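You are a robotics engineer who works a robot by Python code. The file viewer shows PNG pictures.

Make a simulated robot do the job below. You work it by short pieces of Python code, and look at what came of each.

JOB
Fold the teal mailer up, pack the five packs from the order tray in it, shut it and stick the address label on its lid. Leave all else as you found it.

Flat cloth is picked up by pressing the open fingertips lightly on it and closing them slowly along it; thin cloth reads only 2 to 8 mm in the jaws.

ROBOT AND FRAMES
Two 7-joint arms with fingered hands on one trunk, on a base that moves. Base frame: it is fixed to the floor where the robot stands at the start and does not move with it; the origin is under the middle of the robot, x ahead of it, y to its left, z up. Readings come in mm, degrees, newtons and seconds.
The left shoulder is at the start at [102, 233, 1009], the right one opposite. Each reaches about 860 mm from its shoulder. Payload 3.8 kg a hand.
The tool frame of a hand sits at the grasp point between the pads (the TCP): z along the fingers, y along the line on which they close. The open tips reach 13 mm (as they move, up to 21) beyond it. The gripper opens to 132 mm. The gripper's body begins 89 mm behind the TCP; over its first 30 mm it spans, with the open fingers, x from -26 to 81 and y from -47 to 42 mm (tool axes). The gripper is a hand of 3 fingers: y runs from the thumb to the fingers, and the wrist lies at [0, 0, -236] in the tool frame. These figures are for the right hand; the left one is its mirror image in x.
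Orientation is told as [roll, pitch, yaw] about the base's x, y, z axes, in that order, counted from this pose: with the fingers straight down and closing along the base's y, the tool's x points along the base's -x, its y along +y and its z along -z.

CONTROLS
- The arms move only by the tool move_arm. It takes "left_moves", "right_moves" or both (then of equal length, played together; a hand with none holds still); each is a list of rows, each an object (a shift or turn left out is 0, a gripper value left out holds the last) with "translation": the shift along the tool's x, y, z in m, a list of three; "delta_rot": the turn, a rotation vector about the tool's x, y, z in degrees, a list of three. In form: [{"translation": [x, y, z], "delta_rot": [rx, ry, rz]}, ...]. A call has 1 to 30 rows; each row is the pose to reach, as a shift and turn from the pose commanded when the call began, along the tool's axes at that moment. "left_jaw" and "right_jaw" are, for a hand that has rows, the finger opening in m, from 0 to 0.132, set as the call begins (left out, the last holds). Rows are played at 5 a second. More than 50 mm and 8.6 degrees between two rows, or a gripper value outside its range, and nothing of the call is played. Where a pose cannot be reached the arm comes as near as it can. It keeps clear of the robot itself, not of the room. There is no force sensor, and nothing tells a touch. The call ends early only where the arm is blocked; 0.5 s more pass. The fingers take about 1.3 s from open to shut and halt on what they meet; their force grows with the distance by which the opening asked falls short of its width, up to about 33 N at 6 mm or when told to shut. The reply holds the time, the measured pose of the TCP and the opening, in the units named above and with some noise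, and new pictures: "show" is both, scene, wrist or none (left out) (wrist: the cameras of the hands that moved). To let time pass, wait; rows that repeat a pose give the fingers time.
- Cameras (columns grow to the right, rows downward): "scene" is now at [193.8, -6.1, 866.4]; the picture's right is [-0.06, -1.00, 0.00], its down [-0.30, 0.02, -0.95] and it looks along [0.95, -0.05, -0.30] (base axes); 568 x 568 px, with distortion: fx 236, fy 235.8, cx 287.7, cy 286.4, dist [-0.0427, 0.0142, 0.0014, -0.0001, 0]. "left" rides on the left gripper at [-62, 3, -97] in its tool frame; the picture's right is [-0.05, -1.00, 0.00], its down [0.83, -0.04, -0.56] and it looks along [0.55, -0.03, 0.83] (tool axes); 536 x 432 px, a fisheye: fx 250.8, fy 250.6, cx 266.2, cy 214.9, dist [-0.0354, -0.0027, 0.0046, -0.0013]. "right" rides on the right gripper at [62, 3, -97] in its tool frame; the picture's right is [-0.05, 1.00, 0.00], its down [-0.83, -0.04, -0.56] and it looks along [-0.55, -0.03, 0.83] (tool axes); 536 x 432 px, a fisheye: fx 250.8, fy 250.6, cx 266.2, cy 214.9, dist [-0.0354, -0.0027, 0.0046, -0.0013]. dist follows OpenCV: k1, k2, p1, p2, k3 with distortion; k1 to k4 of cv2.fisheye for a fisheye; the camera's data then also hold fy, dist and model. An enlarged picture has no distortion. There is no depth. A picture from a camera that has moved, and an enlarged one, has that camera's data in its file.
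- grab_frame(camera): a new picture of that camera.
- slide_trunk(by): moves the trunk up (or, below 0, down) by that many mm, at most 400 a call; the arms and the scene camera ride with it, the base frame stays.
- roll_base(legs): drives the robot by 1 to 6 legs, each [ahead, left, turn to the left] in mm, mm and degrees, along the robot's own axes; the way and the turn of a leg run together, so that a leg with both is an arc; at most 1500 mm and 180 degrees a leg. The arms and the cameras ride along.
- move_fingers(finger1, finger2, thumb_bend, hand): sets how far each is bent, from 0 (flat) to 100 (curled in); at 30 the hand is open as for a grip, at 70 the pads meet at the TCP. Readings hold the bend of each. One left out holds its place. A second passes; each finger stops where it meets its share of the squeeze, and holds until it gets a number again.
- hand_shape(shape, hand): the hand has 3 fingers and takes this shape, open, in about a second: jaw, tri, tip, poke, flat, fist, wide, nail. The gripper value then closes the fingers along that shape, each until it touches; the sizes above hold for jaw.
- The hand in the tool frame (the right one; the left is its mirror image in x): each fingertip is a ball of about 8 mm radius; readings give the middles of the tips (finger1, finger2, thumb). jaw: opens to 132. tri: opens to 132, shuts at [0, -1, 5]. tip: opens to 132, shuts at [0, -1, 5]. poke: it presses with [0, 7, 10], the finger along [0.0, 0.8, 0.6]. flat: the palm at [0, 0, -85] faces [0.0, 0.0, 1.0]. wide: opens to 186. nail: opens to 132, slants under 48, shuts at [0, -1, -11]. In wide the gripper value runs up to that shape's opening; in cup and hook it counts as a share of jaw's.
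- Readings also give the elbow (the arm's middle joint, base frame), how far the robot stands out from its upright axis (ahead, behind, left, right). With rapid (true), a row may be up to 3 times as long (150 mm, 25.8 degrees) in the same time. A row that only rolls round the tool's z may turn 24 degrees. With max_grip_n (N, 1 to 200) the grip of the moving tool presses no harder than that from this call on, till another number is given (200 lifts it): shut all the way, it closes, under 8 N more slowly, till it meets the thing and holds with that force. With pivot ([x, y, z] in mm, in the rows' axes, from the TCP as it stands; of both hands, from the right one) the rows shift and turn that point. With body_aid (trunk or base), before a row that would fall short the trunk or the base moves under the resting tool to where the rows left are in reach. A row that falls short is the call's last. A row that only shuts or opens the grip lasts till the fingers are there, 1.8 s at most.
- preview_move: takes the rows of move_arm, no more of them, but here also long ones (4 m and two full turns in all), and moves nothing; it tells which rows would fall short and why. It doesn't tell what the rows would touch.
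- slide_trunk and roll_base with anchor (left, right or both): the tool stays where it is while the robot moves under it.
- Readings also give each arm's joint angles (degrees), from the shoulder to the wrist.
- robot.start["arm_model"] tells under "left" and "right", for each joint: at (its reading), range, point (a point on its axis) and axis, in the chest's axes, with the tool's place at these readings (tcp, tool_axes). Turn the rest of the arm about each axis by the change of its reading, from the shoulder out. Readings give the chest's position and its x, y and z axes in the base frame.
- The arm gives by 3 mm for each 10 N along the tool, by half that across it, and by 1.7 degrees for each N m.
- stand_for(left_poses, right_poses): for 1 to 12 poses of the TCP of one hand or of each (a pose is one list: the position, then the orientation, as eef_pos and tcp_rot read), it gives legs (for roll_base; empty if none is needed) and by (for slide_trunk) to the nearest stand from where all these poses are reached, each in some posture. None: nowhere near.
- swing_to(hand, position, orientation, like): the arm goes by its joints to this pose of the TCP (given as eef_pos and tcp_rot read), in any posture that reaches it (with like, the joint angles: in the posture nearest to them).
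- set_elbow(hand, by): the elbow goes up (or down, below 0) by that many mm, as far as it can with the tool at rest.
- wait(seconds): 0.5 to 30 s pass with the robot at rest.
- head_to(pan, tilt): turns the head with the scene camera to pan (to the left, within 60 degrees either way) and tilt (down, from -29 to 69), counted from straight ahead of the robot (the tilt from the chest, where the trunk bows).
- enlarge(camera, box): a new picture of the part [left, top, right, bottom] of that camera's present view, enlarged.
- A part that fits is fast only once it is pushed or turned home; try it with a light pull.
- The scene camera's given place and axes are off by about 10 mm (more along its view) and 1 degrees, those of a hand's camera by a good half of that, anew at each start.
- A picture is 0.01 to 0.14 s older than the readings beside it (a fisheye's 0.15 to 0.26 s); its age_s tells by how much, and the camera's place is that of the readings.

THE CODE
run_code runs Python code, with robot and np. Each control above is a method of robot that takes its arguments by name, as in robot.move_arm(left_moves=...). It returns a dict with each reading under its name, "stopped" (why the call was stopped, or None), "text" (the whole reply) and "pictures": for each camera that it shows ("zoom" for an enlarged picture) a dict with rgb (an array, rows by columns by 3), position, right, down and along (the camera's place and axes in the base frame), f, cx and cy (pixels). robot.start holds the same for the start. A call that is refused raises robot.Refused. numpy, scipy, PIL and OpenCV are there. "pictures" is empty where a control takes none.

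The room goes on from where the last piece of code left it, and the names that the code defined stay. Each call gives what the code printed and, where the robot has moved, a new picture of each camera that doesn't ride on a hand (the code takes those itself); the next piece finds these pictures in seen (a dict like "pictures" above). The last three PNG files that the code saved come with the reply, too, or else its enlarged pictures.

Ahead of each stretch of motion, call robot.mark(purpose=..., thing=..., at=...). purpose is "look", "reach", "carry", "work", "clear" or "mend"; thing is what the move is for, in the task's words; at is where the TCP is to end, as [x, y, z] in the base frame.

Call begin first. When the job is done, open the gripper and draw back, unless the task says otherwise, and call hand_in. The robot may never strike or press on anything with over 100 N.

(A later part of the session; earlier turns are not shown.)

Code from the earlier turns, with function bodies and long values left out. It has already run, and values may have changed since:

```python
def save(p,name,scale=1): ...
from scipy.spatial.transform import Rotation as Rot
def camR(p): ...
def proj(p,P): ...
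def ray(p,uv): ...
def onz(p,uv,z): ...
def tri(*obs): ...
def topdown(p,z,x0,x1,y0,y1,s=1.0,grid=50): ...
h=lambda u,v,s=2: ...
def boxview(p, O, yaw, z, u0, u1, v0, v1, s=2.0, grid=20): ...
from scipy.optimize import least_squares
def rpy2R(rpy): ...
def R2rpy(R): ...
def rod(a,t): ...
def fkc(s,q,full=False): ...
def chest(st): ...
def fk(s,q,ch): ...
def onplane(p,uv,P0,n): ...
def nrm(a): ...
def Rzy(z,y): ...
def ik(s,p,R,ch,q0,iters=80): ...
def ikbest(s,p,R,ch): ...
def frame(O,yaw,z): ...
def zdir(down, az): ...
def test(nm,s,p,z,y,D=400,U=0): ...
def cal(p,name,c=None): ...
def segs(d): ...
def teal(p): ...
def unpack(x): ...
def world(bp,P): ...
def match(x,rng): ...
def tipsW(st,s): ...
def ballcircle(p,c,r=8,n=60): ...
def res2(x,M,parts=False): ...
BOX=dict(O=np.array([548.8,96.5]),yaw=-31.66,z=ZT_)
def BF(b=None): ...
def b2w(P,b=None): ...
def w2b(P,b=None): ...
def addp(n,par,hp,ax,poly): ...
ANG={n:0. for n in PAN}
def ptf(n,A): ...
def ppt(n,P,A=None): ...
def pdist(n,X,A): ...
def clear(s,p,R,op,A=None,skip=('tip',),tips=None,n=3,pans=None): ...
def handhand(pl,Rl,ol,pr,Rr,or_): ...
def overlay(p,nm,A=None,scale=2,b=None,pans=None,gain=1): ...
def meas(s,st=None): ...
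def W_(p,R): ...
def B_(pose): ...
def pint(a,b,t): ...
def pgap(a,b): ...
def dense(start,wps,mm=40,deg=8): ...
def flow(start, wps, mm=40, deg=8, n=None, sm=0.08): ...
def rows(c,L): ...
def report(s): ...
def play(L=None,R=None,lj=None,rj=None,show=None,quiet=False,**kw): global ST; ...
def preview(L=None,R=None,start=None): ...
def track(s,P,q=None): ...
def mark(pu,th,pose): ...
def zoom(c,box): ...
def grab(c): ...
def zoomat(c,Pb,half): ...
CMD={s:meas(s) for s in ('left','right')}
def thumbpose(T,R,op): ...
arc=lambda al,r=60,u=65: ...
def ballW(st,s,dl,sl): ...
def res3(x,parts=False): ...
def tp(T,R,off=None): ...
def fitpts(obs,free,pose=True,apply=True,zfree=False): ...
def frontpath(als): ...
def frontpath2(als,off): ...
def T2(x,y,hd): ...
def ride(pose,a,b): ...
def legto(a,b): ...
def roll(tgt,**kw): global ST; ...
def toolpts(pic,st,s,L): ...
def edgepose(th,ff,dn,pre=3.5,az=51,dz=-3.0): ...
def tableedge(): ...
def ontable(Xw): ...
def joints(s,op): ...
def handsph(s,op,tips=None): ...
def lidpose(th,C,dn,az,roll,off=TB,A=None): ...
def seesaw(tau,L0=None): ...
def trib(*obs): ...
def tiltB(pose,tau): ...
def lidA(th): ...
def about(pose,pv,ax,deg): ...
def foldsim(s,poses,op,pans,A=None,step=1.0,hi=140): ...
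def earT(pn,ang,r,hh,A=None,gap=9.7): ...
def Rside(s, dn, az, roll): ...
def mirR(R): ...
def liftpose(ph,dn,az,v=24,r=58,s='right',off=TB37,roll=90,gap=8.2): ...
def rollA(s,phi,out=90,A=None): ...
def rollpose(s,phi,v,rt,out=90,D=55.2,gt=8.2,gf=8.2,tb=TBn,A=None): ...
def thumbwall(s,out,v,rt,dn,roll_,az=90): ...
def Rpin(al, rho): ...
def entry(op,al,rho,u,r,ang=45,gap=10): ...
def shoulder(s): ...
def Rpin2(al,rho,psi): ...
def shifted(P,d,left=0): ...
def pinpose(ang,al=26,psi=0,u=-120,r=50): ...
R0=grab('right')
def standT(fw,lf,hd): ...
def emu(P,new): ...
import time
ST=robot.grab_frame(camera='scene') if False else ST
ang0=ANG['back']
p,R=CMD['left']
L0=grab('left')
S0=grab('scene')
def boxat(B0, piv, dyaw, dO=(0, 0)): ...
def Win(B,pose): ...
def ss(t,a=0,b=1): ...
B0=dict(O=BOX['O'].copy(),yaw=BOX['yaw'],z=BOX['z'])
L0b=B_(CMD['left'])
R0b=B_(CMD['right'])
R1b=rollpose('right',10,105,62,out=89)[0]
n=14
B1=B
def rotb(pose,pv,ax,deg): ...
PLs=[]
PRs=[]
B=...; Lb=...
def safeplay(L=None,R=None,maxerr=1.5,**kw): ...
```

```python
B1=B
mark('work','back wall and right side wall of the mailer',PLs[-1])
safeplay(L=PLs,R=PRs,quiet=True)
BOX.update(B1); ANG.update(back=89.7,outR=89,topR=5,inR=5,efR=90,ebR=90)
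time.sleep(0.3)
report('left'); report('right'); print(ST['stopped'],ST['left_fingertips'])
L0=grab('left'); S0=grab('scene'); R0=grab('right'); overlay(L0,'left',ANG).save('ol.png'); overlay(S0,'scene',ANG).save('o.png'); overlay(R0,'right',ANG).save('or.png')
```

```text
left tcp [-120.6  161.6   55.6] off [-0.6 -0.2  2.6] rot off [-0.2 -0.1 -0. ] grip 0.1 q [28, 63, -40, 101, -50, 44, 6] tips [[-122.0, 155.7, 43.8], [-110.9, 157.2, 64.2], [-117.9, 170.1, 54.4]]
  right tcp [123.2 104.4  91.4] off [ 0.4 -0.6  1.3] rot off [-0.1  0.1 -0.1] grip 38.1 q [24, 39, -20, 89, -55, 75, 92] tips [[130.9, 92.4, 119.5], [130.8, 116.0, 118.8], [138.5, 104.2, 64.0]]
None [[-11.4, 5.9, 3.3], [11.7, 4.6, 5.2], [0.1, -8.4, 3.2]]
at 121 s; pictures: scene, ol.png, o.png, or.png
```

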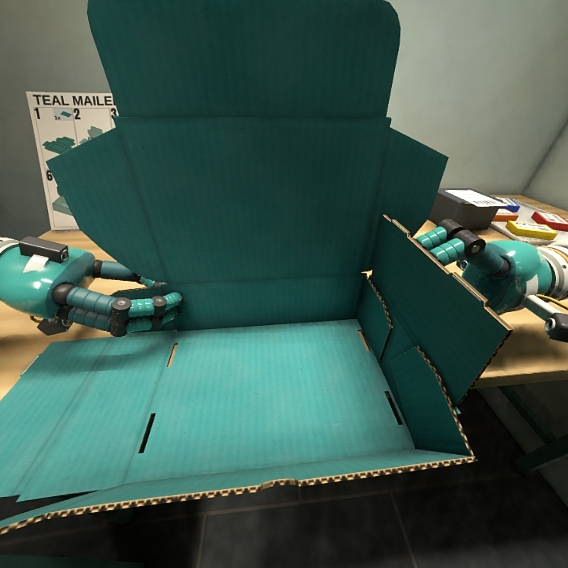

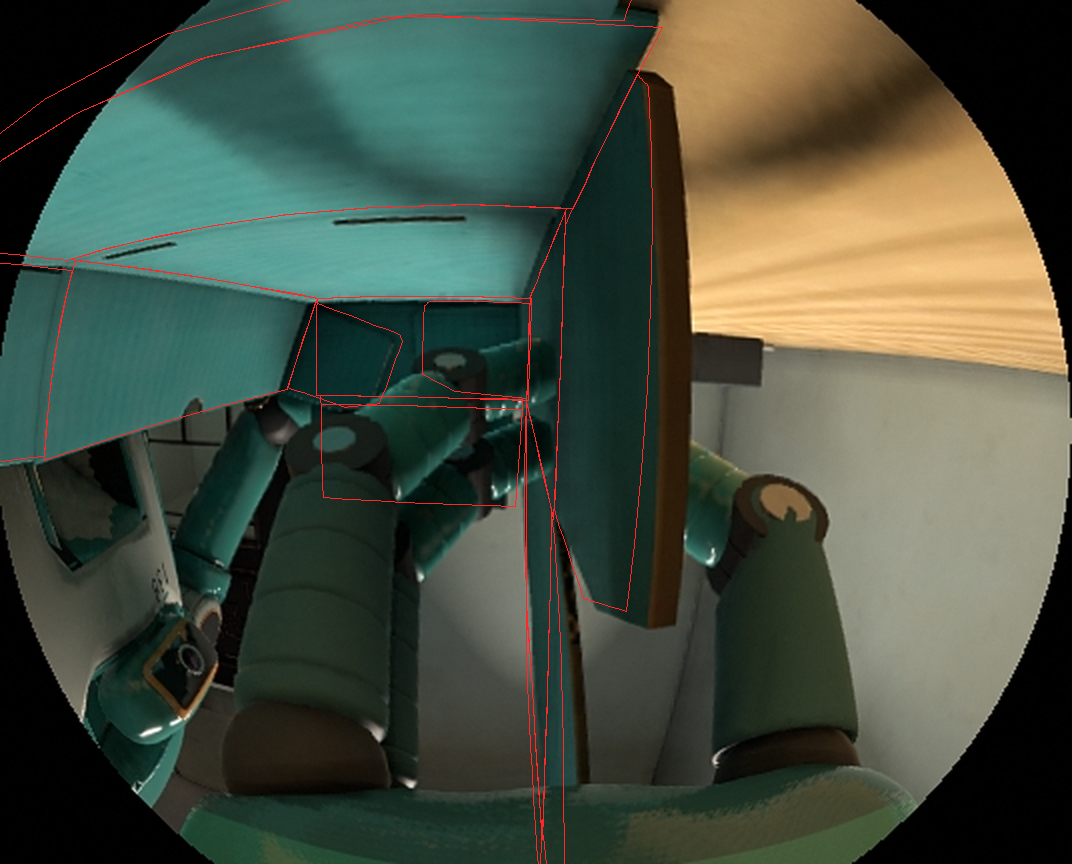

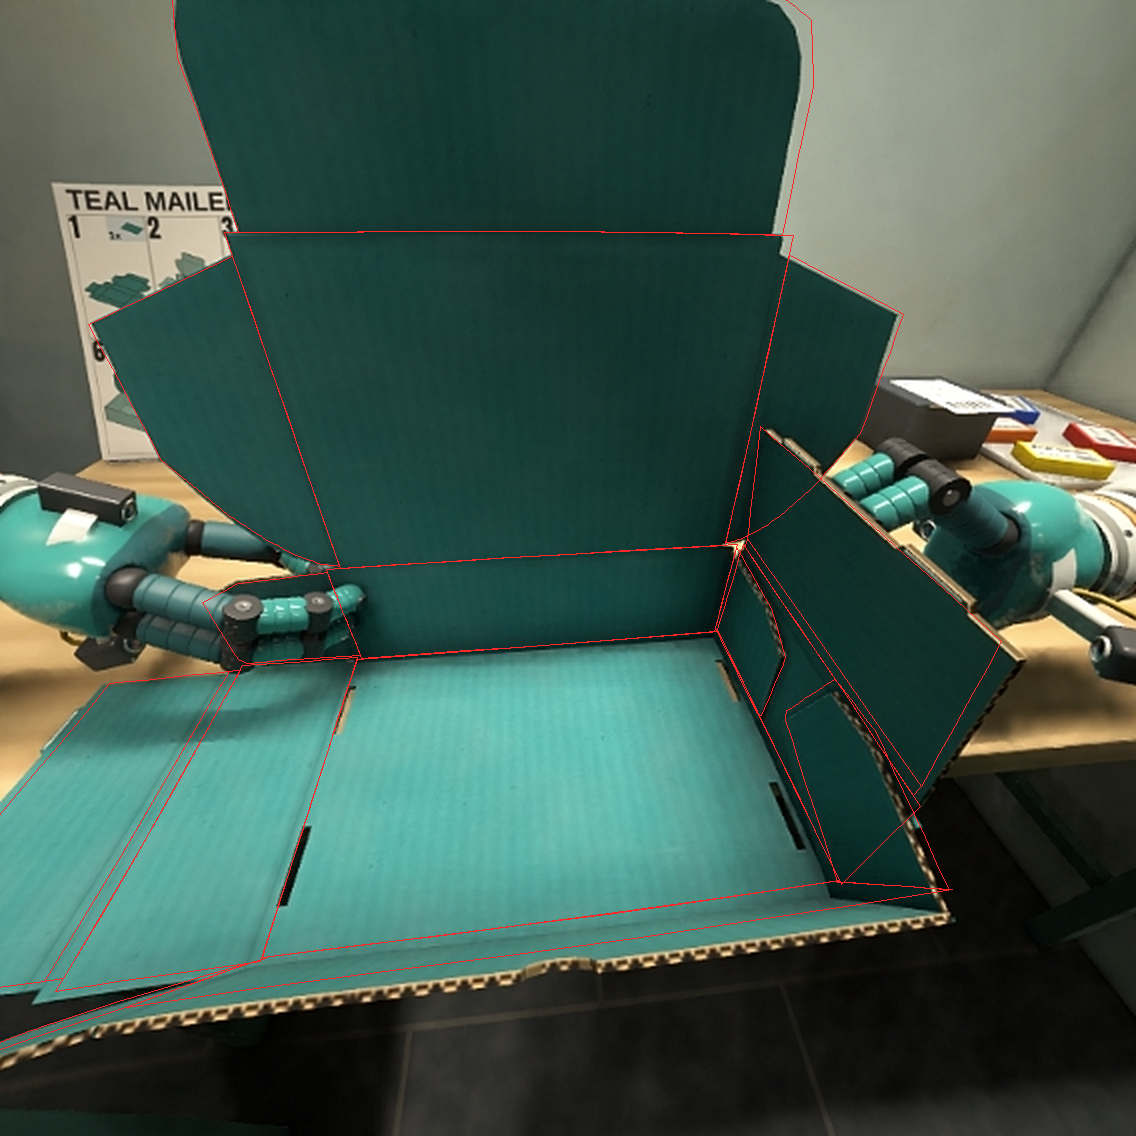

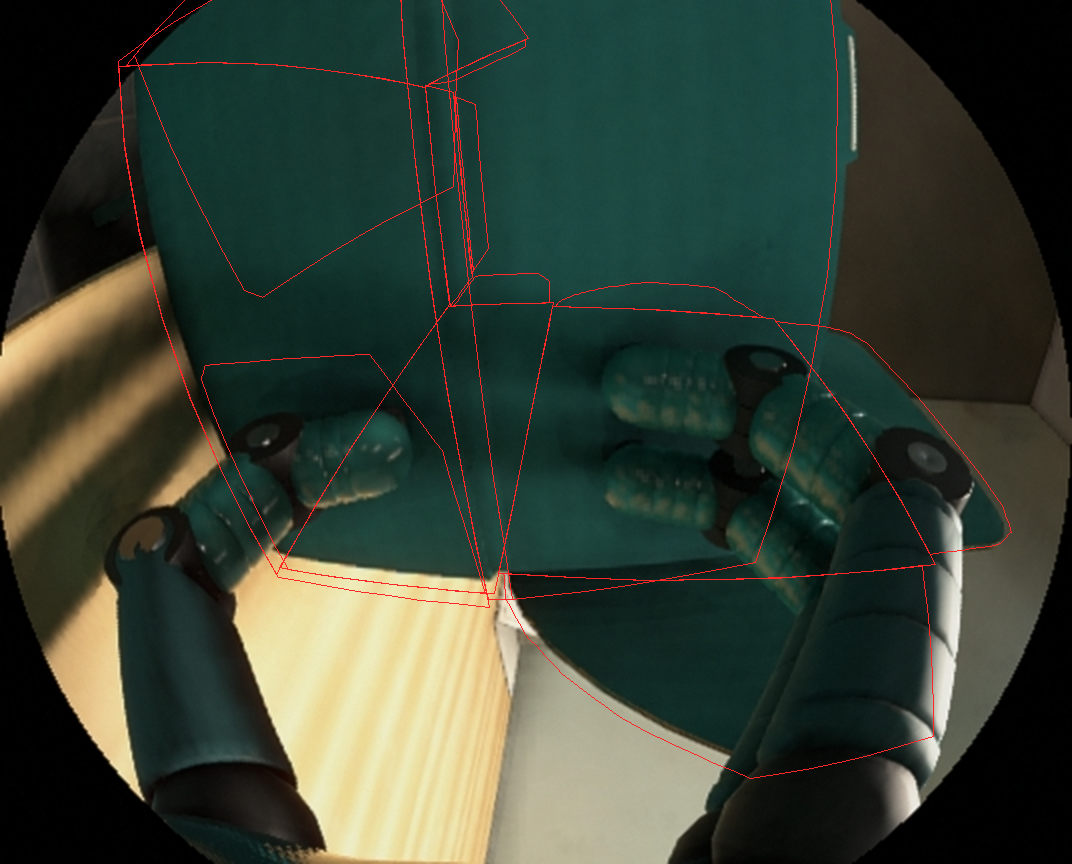

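```python
Z=zoom('scene',[290,200,530,480]); save(Z,'z.png',2); save(S0,'s0.png',2); save(R0,'r0.png',2)
```

```text
at 121 s; pictures: z.png, s0.png, r0.png
```

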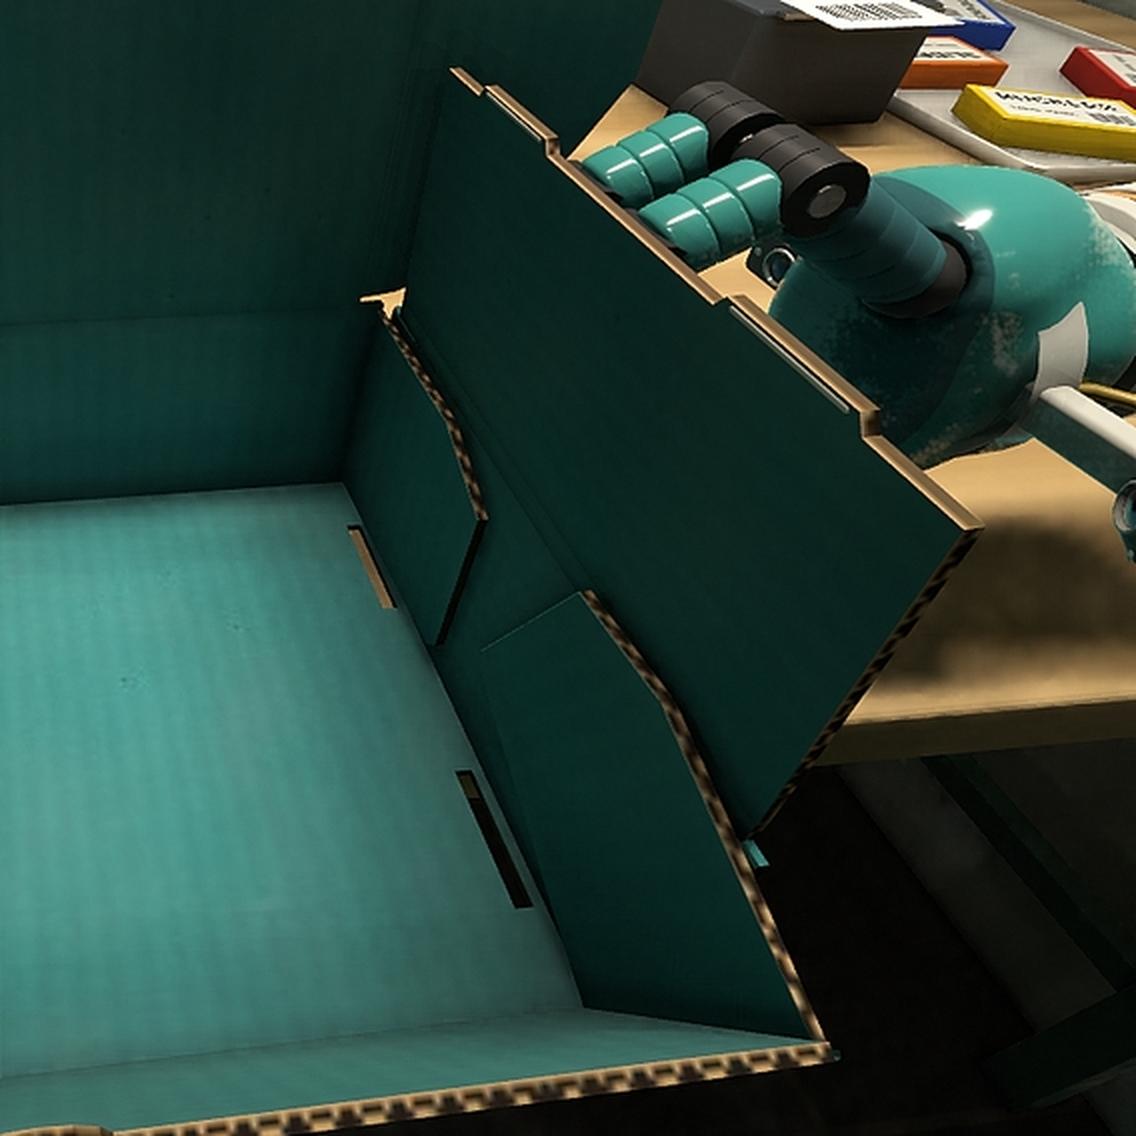

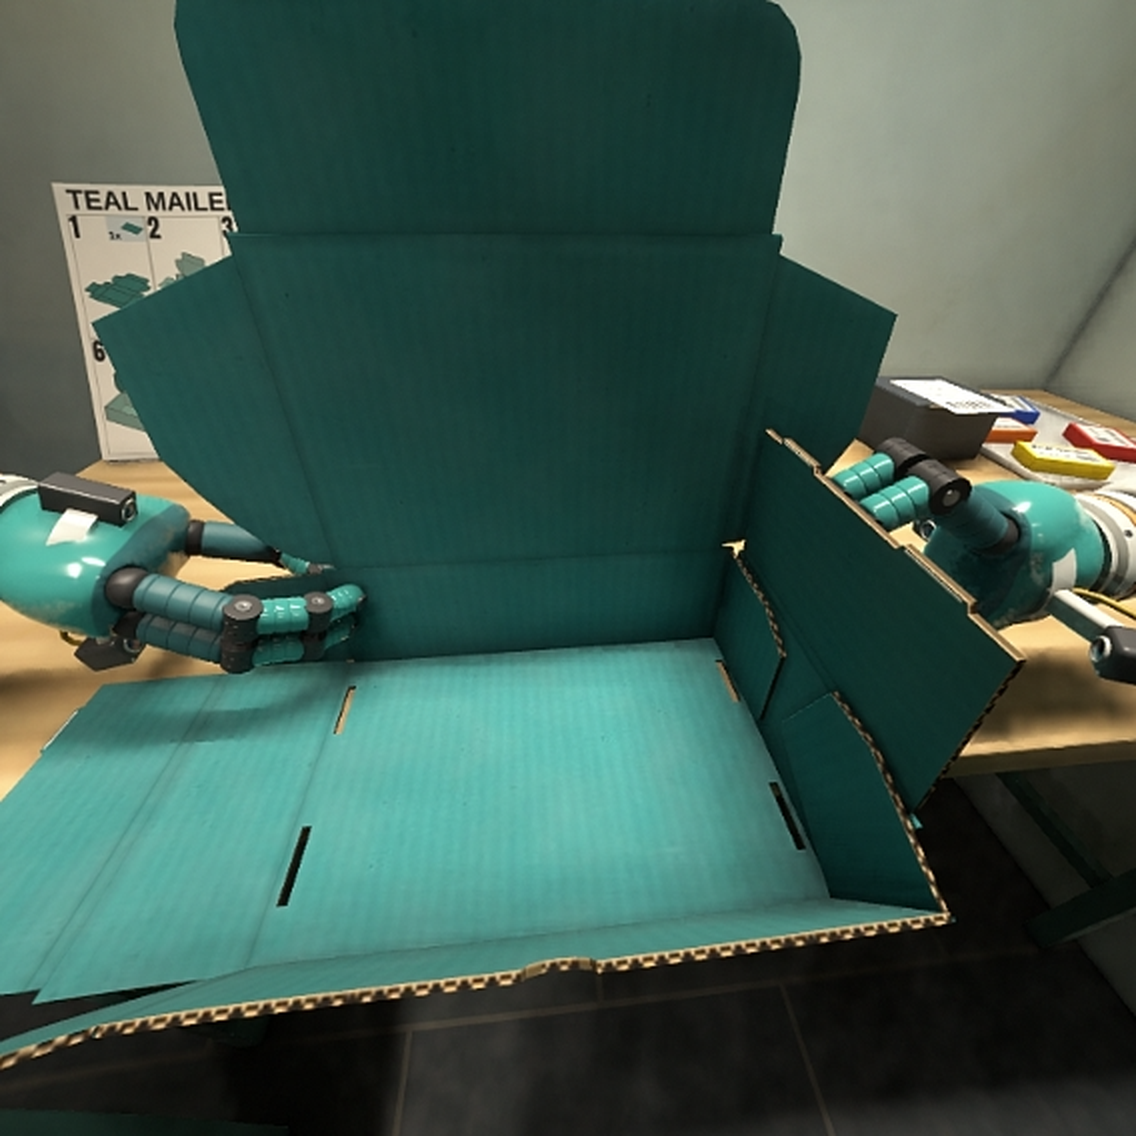

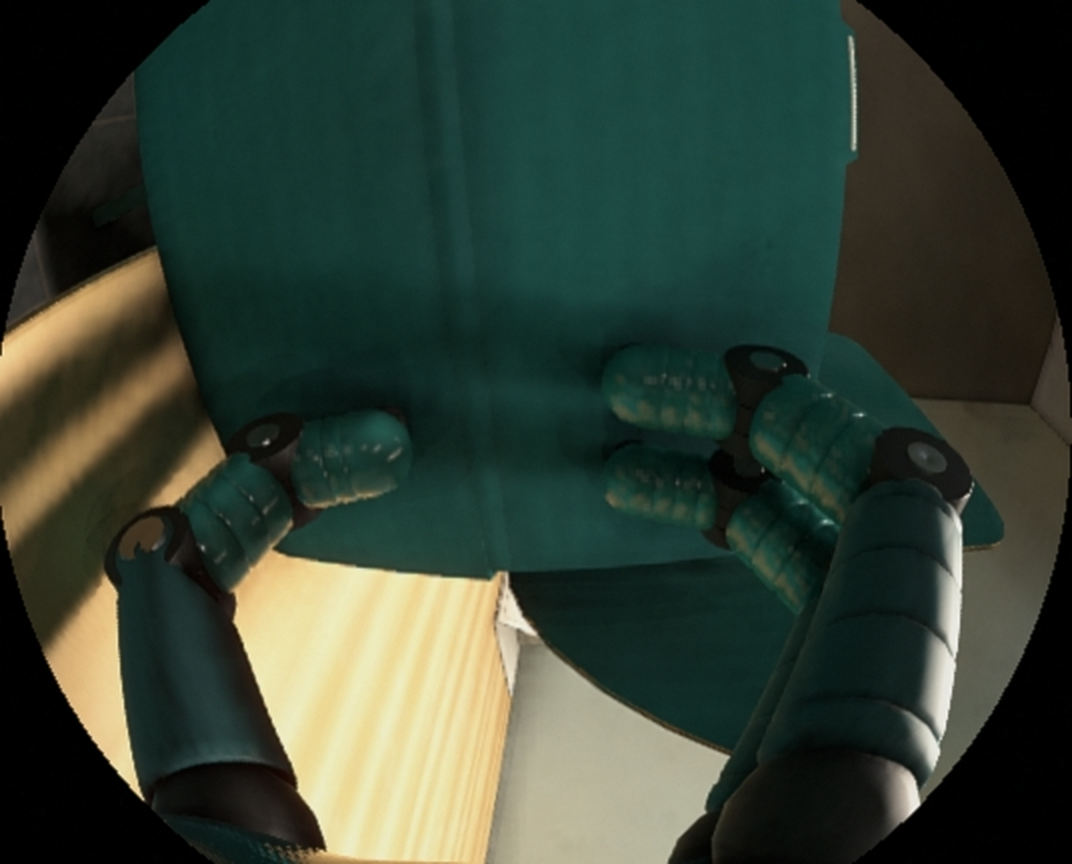

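```python
def fit6(obs,free,apply=True,tilt=True):
    A0=dict(ANG); cs={}
    for o in obs:
        if id(o[0]) not in cs: cs[id(o[0])]=cal(o[0],o[1])
    def f(x):
        A=dict(A0)
        for k,nm in enumerate(free): A[nm]=x[6+k]
        Q=Rot.from_rotvec(np.radians([x[3],x[4],x[5]])).as_matrix(); c=np.array([0,81.5,0]); r=[]
        for pic,cam,pn,P,uv in obs:
            X=ppt(pn,np.array(P,float),A); X=c+Q@(X-c)+x[:3]
            C=cs[id(pic)]; Xw=b2w(X); d=np.linalg.norm(Xw-np.array(C['position']))
            f_=C['f'] if 'f' in C else 240
            r+=list((np.array(proj(C,Xw)).ravel()-np.array(uv))*d/f_)
        wt=0.05 if tilt else 100
        return np.r_[r,x[2]*wt,x[3]*wt,x[4]*wt]
    x0=np.r_[np.zeros(6),[A0[k] for k in free]]
    s=least_squares(f,x0,loss='soft_l1',f_scale=1.5); x=s.x
    print('d',x[:3].round(1),'rot u,v,w',x[3:6].round(2),{k:round(v,1) for k,v in zip(free,x[6:])},'res mm',np.linalg.norm(s.fun[:-3].reshape(-1,2),axis=1).round(1))
    if apply:
        BOX.update(boxat(dict(O=BOX['O'].copy(),yaw=BOX['yaw'],z=BOX['z']),(0,81.5),x[5],x[:2]))
        for k,v in zip(free,x[6:]): ANG[k]=float(v)
    return x
obs=[(Z,'scene','base',(122,161.5,3),h(343,483)),(Z,'scene','base',(122,1.5,3),h(583,1006)),(Z,'scene','base',(120,38.2,3),h(494,838)),(Z,'scene','base',(120,124.8,3),h(372,567)),
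(Z,'scene','front',(123.5,-75.5,1.5),h(830,1053)),(Z,'scene','efR',(201,-57.5,1.5),h(588,594)),(Z,'scene','ebR',(201,220.5,1.5),h(482,518)),(Z,'scene','inR',(282.3,5.5,1.5),h(974,529)),(Z,'scene','inR',(282.3,157.5,1.5),h(455,68)),(Z,'scene','outR',(202,-1.5,1.5),h(762,865)),
(S0,'scene','base',(-120,38.2,3),h(294,866)),(S0,'scene','base',(-120,124.8,3),h(345,710)),(S0,'scene','lid',(115.5,399,3),h(782,235)),(S0,'scene','lid',(-115.5,399,3),h(228,233)),(S0,'scene','flR',(181,368.5,3),h(897,316)),(S0,'scene','flL',(-181,368.5,3),h(93,323)),(S0,'scene','outL',(-202,-1.5,3),h(33,1002)),
(R0,'right','outR',(202,164.5,0),h(492,581)),(R0,'right','outR',(126.5,164.5,0),h(277,553))]
x=fit6(obs,['front','back','lid','outR','topR','efR','ebR'],apply=False)
x=fit6(obs,['front','back','lid','outR','topR','efR','ebR'],apply=True,tilt=False)
report('left'); report('right')
overlay(Z,'scene',ANG).save('oz.png')
```

```text
d [-4.1 -5.5  0.1] rot u,v,w [ 0.04 -0.12 -0.91] {'front': np.float64(70.1), 'back': np.float64(85.7), 'lid': np.float64(-0.4), 'outR': np.float64(90.1), 'topR': np.float64(0.1), 'efR': np.float64(89.4), 'ebR': np.float64(90.6)} res mm [0.5 1.6 0.  0.5 1.4 0.3 0.1 0.3 0.2 1.6 1.1 0.6 0.5 1.2 1.5 0.4 0.7 1.
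 2.9]
d [-4.1 -5.4  0. ] rot u,v,w [ 0.   -0.   -0.85] {'front': np.float64(70.0), 'back': np.float64(85.7), 'lid': np.float64(-0.2), 'outR': np.float64(90.1), 'topR': np.float64(-0.0), 'efR': np.float64(89.5), 'ebR': np.float64(90.5)} res mm [0.7 1.8 0.2 0.4 1.4 0.3 0.1 0.2 0.2 1.4 1.1 0.6 1.1 0.8 0.8 0.5 1.1 1.5
 3.1]
  left tcp [-117.7  165.3   55.6] off [-0.6 -0.2  2.6] rot off [-0.2 -0.1 -0. ] grip 0.1 q [28, 63, -40, 101, -50, 44, 6] tips [[-119.1, 159.4, 43.8], [-108.0, 161.1, 64.2], [-115.2, 173.8, 54.4]]
  right tcp [126.8 111.7  91.4] off [ 0.5 -0.6  1.3] rot off [-0.1  0.1 -0.1] grip 38.1 q [24, 39, -20, 89, -55, 75, 92] tips [[134.7, 99.8, 119.5], [134.3, 123.4, 118.8], [142.2, 111.8, 64.0]]
at 121 s; pictures: oz.png
```

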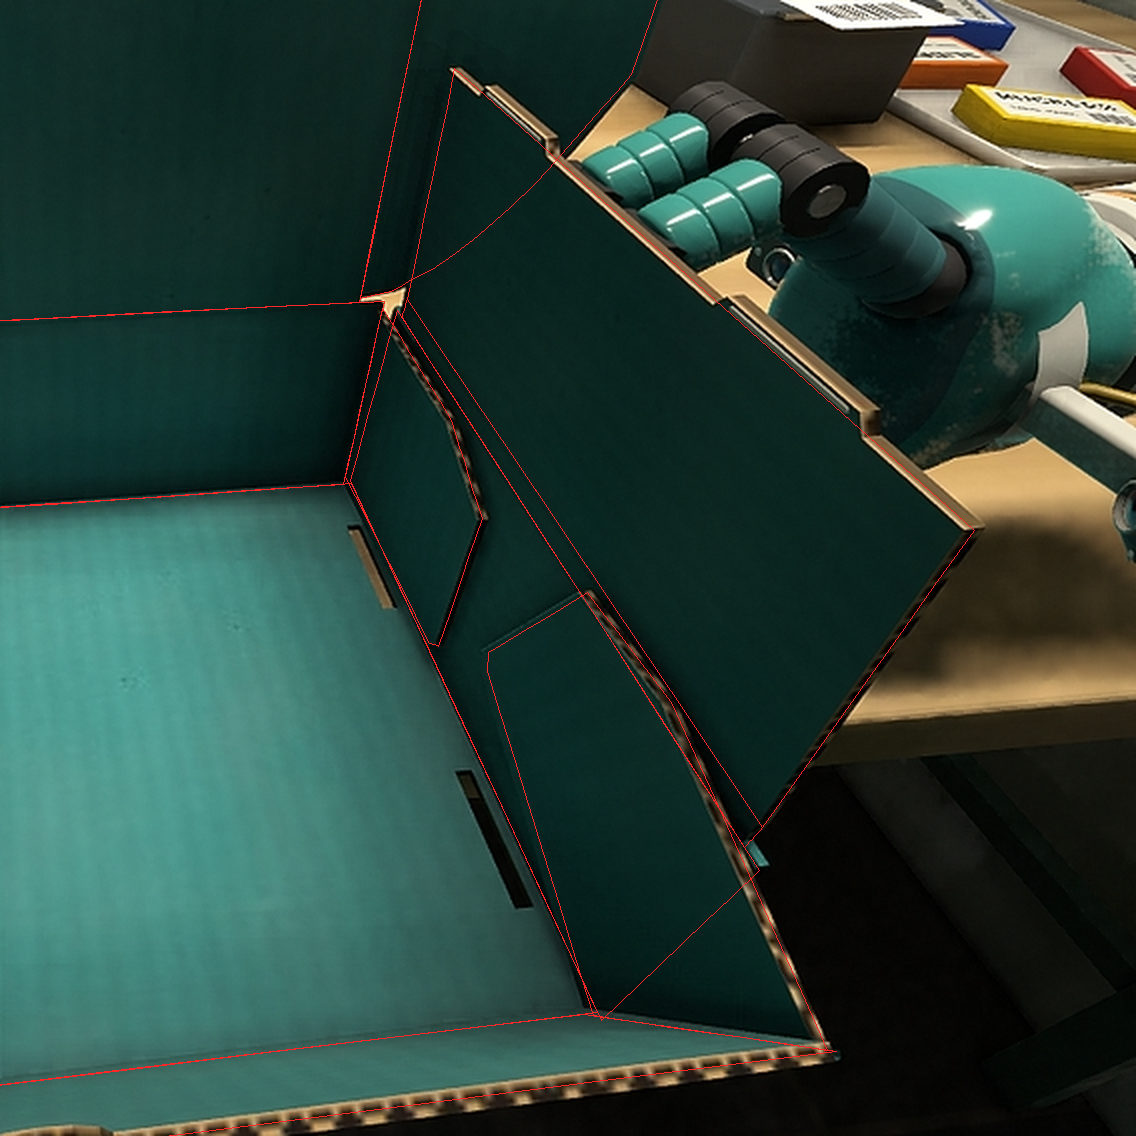

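```python
wp=[W_(*rollpose('right',phi,116,62,out=89.5)[0]) for phi in (20,35,50,62,72)]
P=flow(CMD['right'],wp,mm=10,deg=6)
print(len(P))
mark('work','right inner panel of the mailer',P[-1])
safeplay(R=P)
time.sleep(0.2)
S0=grab('scene'); R0=grab('right'); Z=zoom('scene',[290,200,530,480]); save(Z,'z.png',2); save(R0,'r0.png',2); overlay(S0,'scene',ANG).save('o.png')
```

```text
8
  right tcp [109.3 115.8  76.8] off [ 1.6 -0.2  4.4] rot off [ 0.3  0.2 -0.2] grip 37.7 q [43, 51, -38, 112, -91, 70, 135] tips [[95.2, 103.6, 102.3], [95.7, 127.2, 101.8], [139.4, 115.7, 67.9]]
at 124 s; pictures: scene, z.png, r0.png, o.png
```

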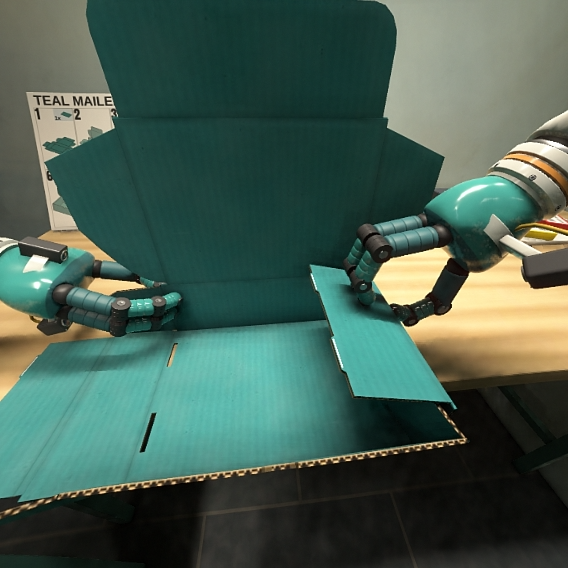

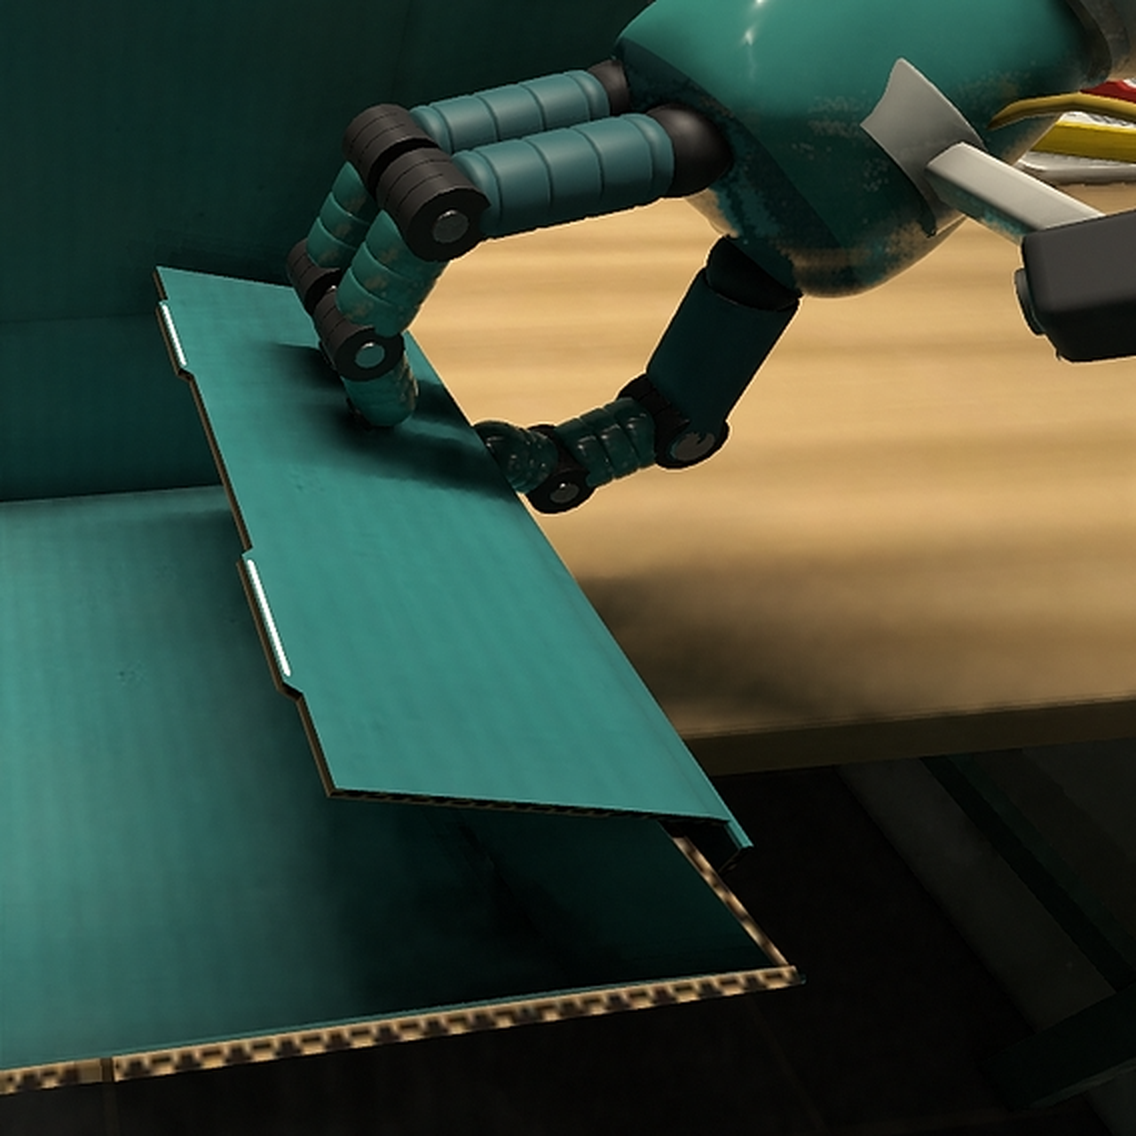

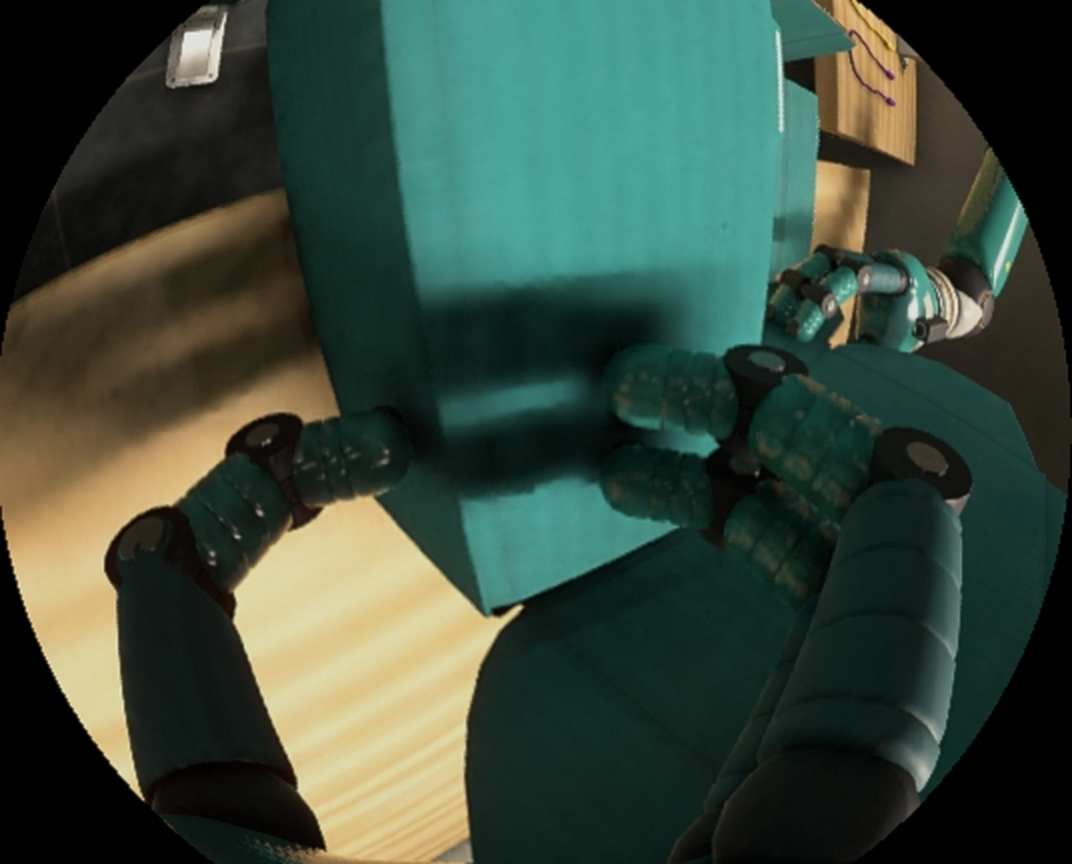

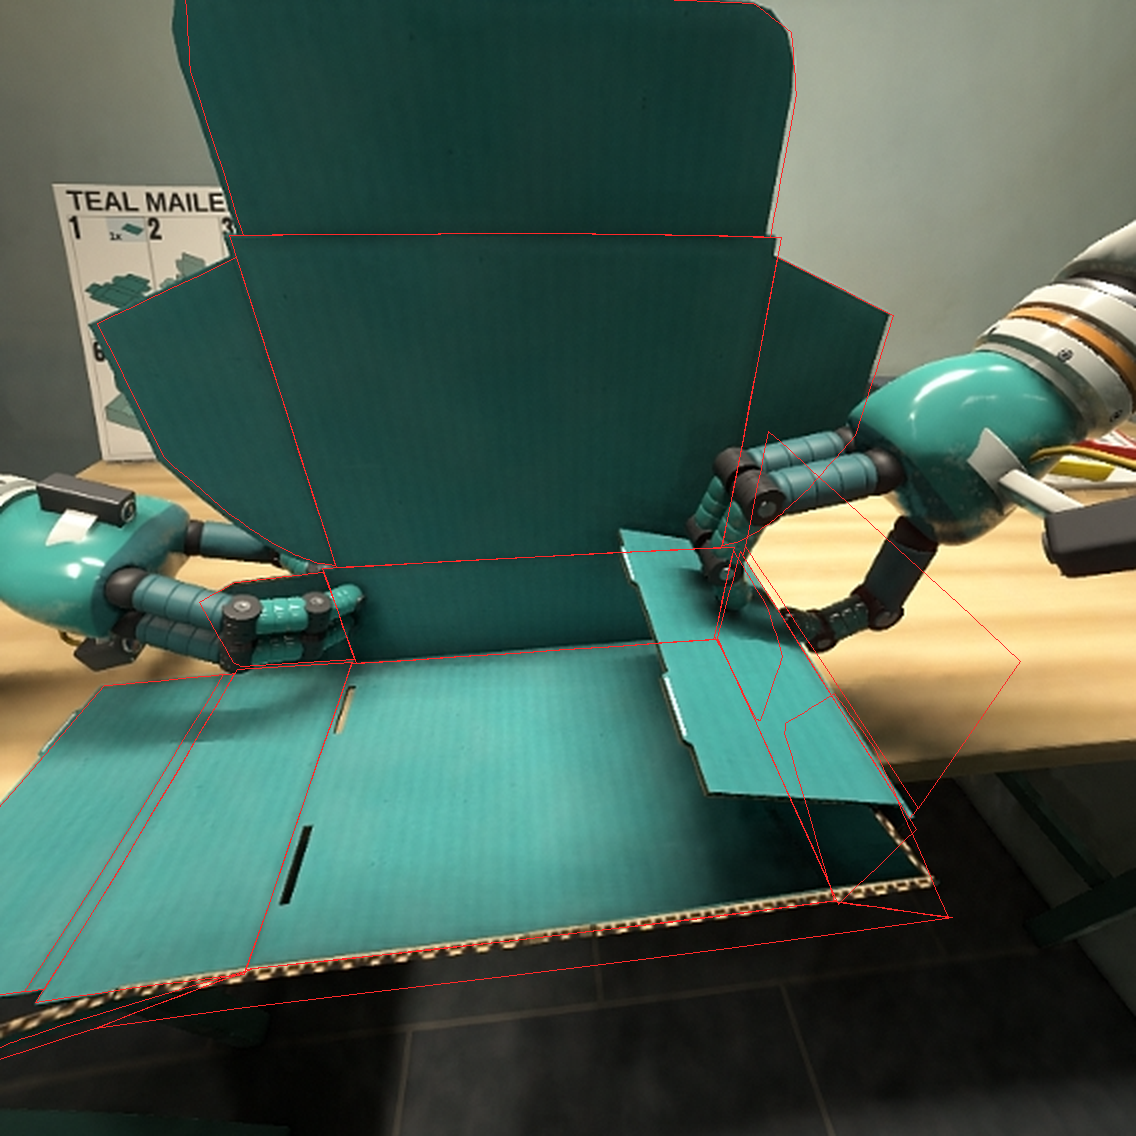

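```python
print(ST['right_fingertips'],ST['right_bend'])
ANG.update(topR=35,inR=30,front=78,efR=100)
obs=[(Z,'scene','front',(123.5,-75.5,1.5),h(798,975)),(Z,'scene','inR',(282.3,5.5,0),h(335,787)),(Z,'scene','inR',(282.3,157.5,0),h(158,267)),(Z,'scene','outR',(202,-1.5,0),h(752,847)),(Z,'scene','inR',(209,2.5,0),h(733,820)),
(S0,'scene','base',(-120,38.2,3),h(294,865)),(S0,'scene','base',(-120,124.8,3),h(345,710)),(S0,'scene','lid',(115.5,399,3),h(777,236)),(S0,'scene','lid',(-115.5,399,3),h(225,235)),(S0,'scene','flR',(181,368.5,3),h(890,315)),(S0,'scene','flL',(-181,368.5,3),h(91,324)),(S0,'scene','outL',(-202,-1.5,3),h(33,1002)),
(R0,'right','outR',(202,164.5,0),h(487,615))]
x=fit6(obs,['front','back','outR','topR','inR'],apply=False,tilt=True)
x=fit6(obs,['front','back','outR','topR','inR'],apply=True,tilt=False)
for e in (95,100,105,110):
    A=dict(ANG);A['efR']=e
    print(e,(np.array(proj(cal(Z,'scene'),b2w(ppt('efR',np.array([153.5,-71.6,1.5]),A))))*2).round(0),(np.array(proj(cal(Z,'scene'),b2w(ppt('efR',np.array([163.5,-70.9,1.5]),A))))*2).round(0))
report('right')
im=overlay(Z,'scene',ANG,gain=2); im.save('oz.png')
```

```text
[[12.1, 27.1, -10.8], [-11.5, 26.4, -10.6], [0.1, -28.9, -12.3]] [63.0, 63.0, 45.0]
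d [-0.5  1.4  0.3] rot u,v,w [-0.14 -0.1   0.42] {'front': np.float64(75.6), 'back': np.float64(85.9), 'outR': np.float64(90.9), 'topR': np.float64(33.5), 'inR': np.float64(42.6)} res mm [0.6 0.8 0.7 1.5 1.9 1.4 1.  0.3 0.5 0.7 0.4 0.4 0.9]
d [-0.5  1.6  0. ] rot u,v,w [-0.   -0.    0.51] {'front': np.float64(75.5), 'back': np.float64(85.8), 'outR': np.float64(90.8), 'topR': np.float64(34.3), 'inR': np.float64(41.9)} res mm [0.2 1.1 0.8 1.5 1.9 1.4 1.1 0.7 0.3 0.5 0.1 0.6 1.1]
95 [[678. 783.]] [[645. 728.]]
100 [[665. 786.]] [[630. 733.]]
105 [[654. 791.]] [[614. 738.]]
110 [[643. 797.]] [[600. 746.]]
  right tcp [110.1 113.3  76.8] off [ 1.6 -0.2  4.4] rot off [ 0.3  0.2 -0.2] grip 37.7 q [43, 51, -38, 112, -91, 70, 135] tips [[95.9, 101.2, 102.3], [96.6, 124.8, 101.8], [140.2, 112.8, 67.9]]
at 124 s; pictures: oz.png
```

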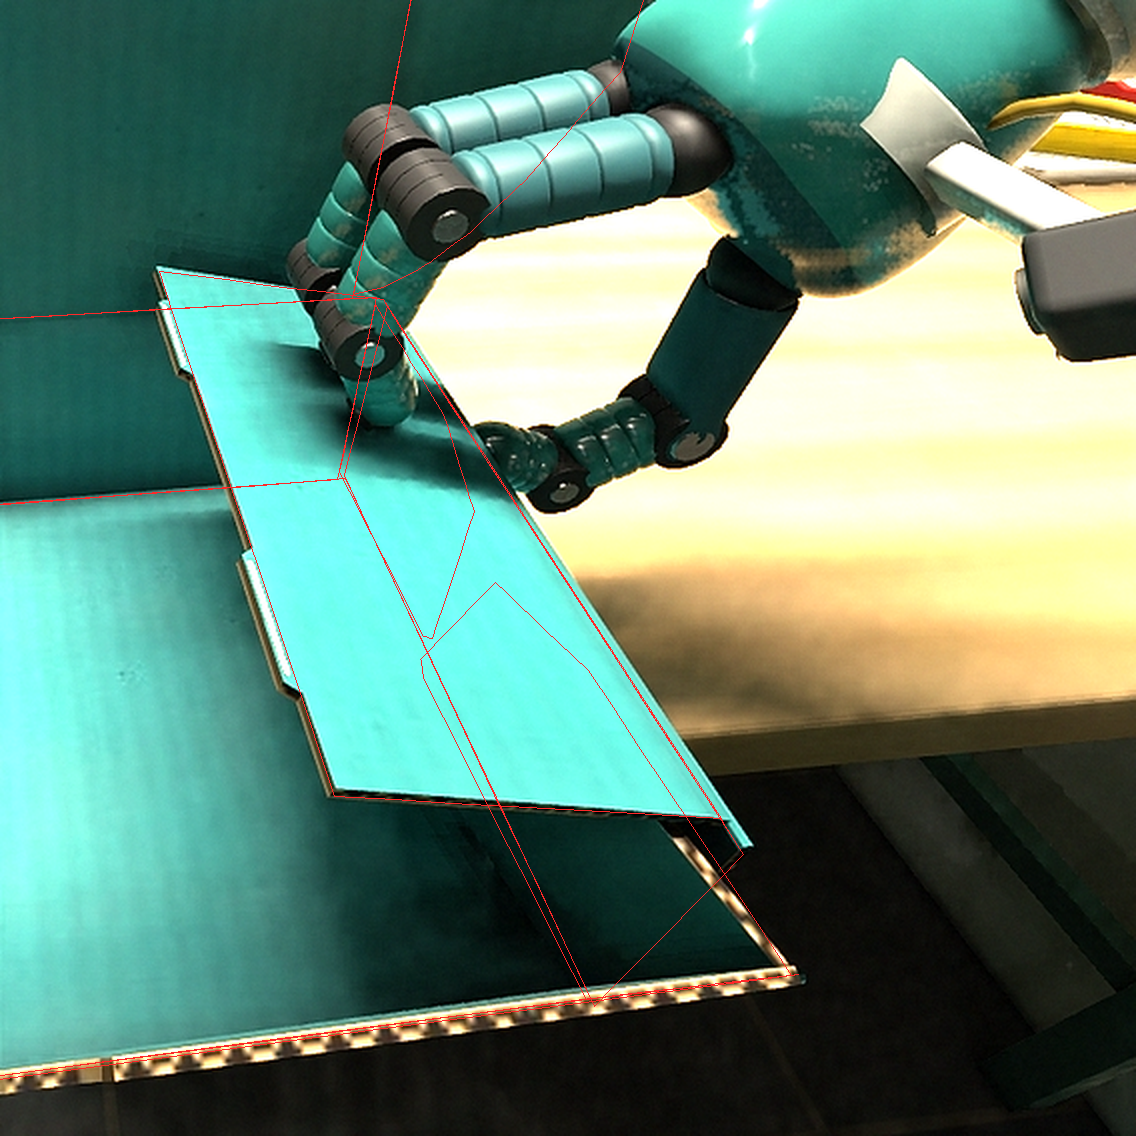

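```python
def rollA(s,phi,out=90,A=None):
    A=dict(ANG if A is None else A); k='R' if s=='right' else 'L'
    a=0.48*phi; A['out'+k]=out; A['top'+k]=a; A['in'+k]=phi-a
    return A
print(B_(CMD['right'])[0].round(1))
for phi,rt in [(76,62),(90,61),(103,58),(115,54),(128,49),(140,43)]:
    (p,R),d,A=rollpose('right',phi,114,rt,out=89.5); print(phi,p.round(1),d,round(np.degrees(np.arcsin(-R[2,2]))))
wp=[W_(*rollpose('right',phi,114,rt,out=89.5)[0]) for phi,rt in [(90,61),(103,58),(115,54)]]
P=flow(CMD['right'],wp,mm=6,deg=4)
print(len(P),track('right',P))
mark('work','right inner panel of the mailer',P[-1])
safeplay(R=P)
time.sleep(0.2)
S0=grab('scene'); R0=grab('right'); L0=grab('left'); Z=zoom('scene',[290,200,530,480]); save(Z,'z.png',2); save(R0,'r0.png',2); 
ZL=zoom('left',[130,120,290,260]); save(ZL,'zl.png',2); print(ST['right_fingertips'])
```

```text
[108.5 113.5  72.4]
76 [108.  114.   73.4] 31.0 49
90 [106.8 114.   67.9] 32.25 57
103 [106.3 114.   61.6] 33.25 64
115 [106.2 114.   54.8] 35.5 69
128 [106.5 114.   45.9] 40.5 76
140 [107.5 114.   35.3] 48.75 85
5 (array([  55.,   49.,  -51.,  113., -103.,   79.,  150.]), np.float64(0.0), np.float64(22.1))
  right tcp [106.  113.6  65.6] off [-0.2 -0.4 10.8] rot off [0.6 1.1 0.4] grip 39.6 q [54, 48, -48, 113, -103, 81, 149] tips [[84.9, 101.4, 87.9], [85.4, 124.8, 86.9], [136.2, 113.7, 66.5]]
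[[11.8, 28.1, -12.8], [-11.5, 27.0, -11.9], [0.1, -27.6, -12.1]]
at 125 s; pictures: scene, z.png, r0.png, zl.png
```

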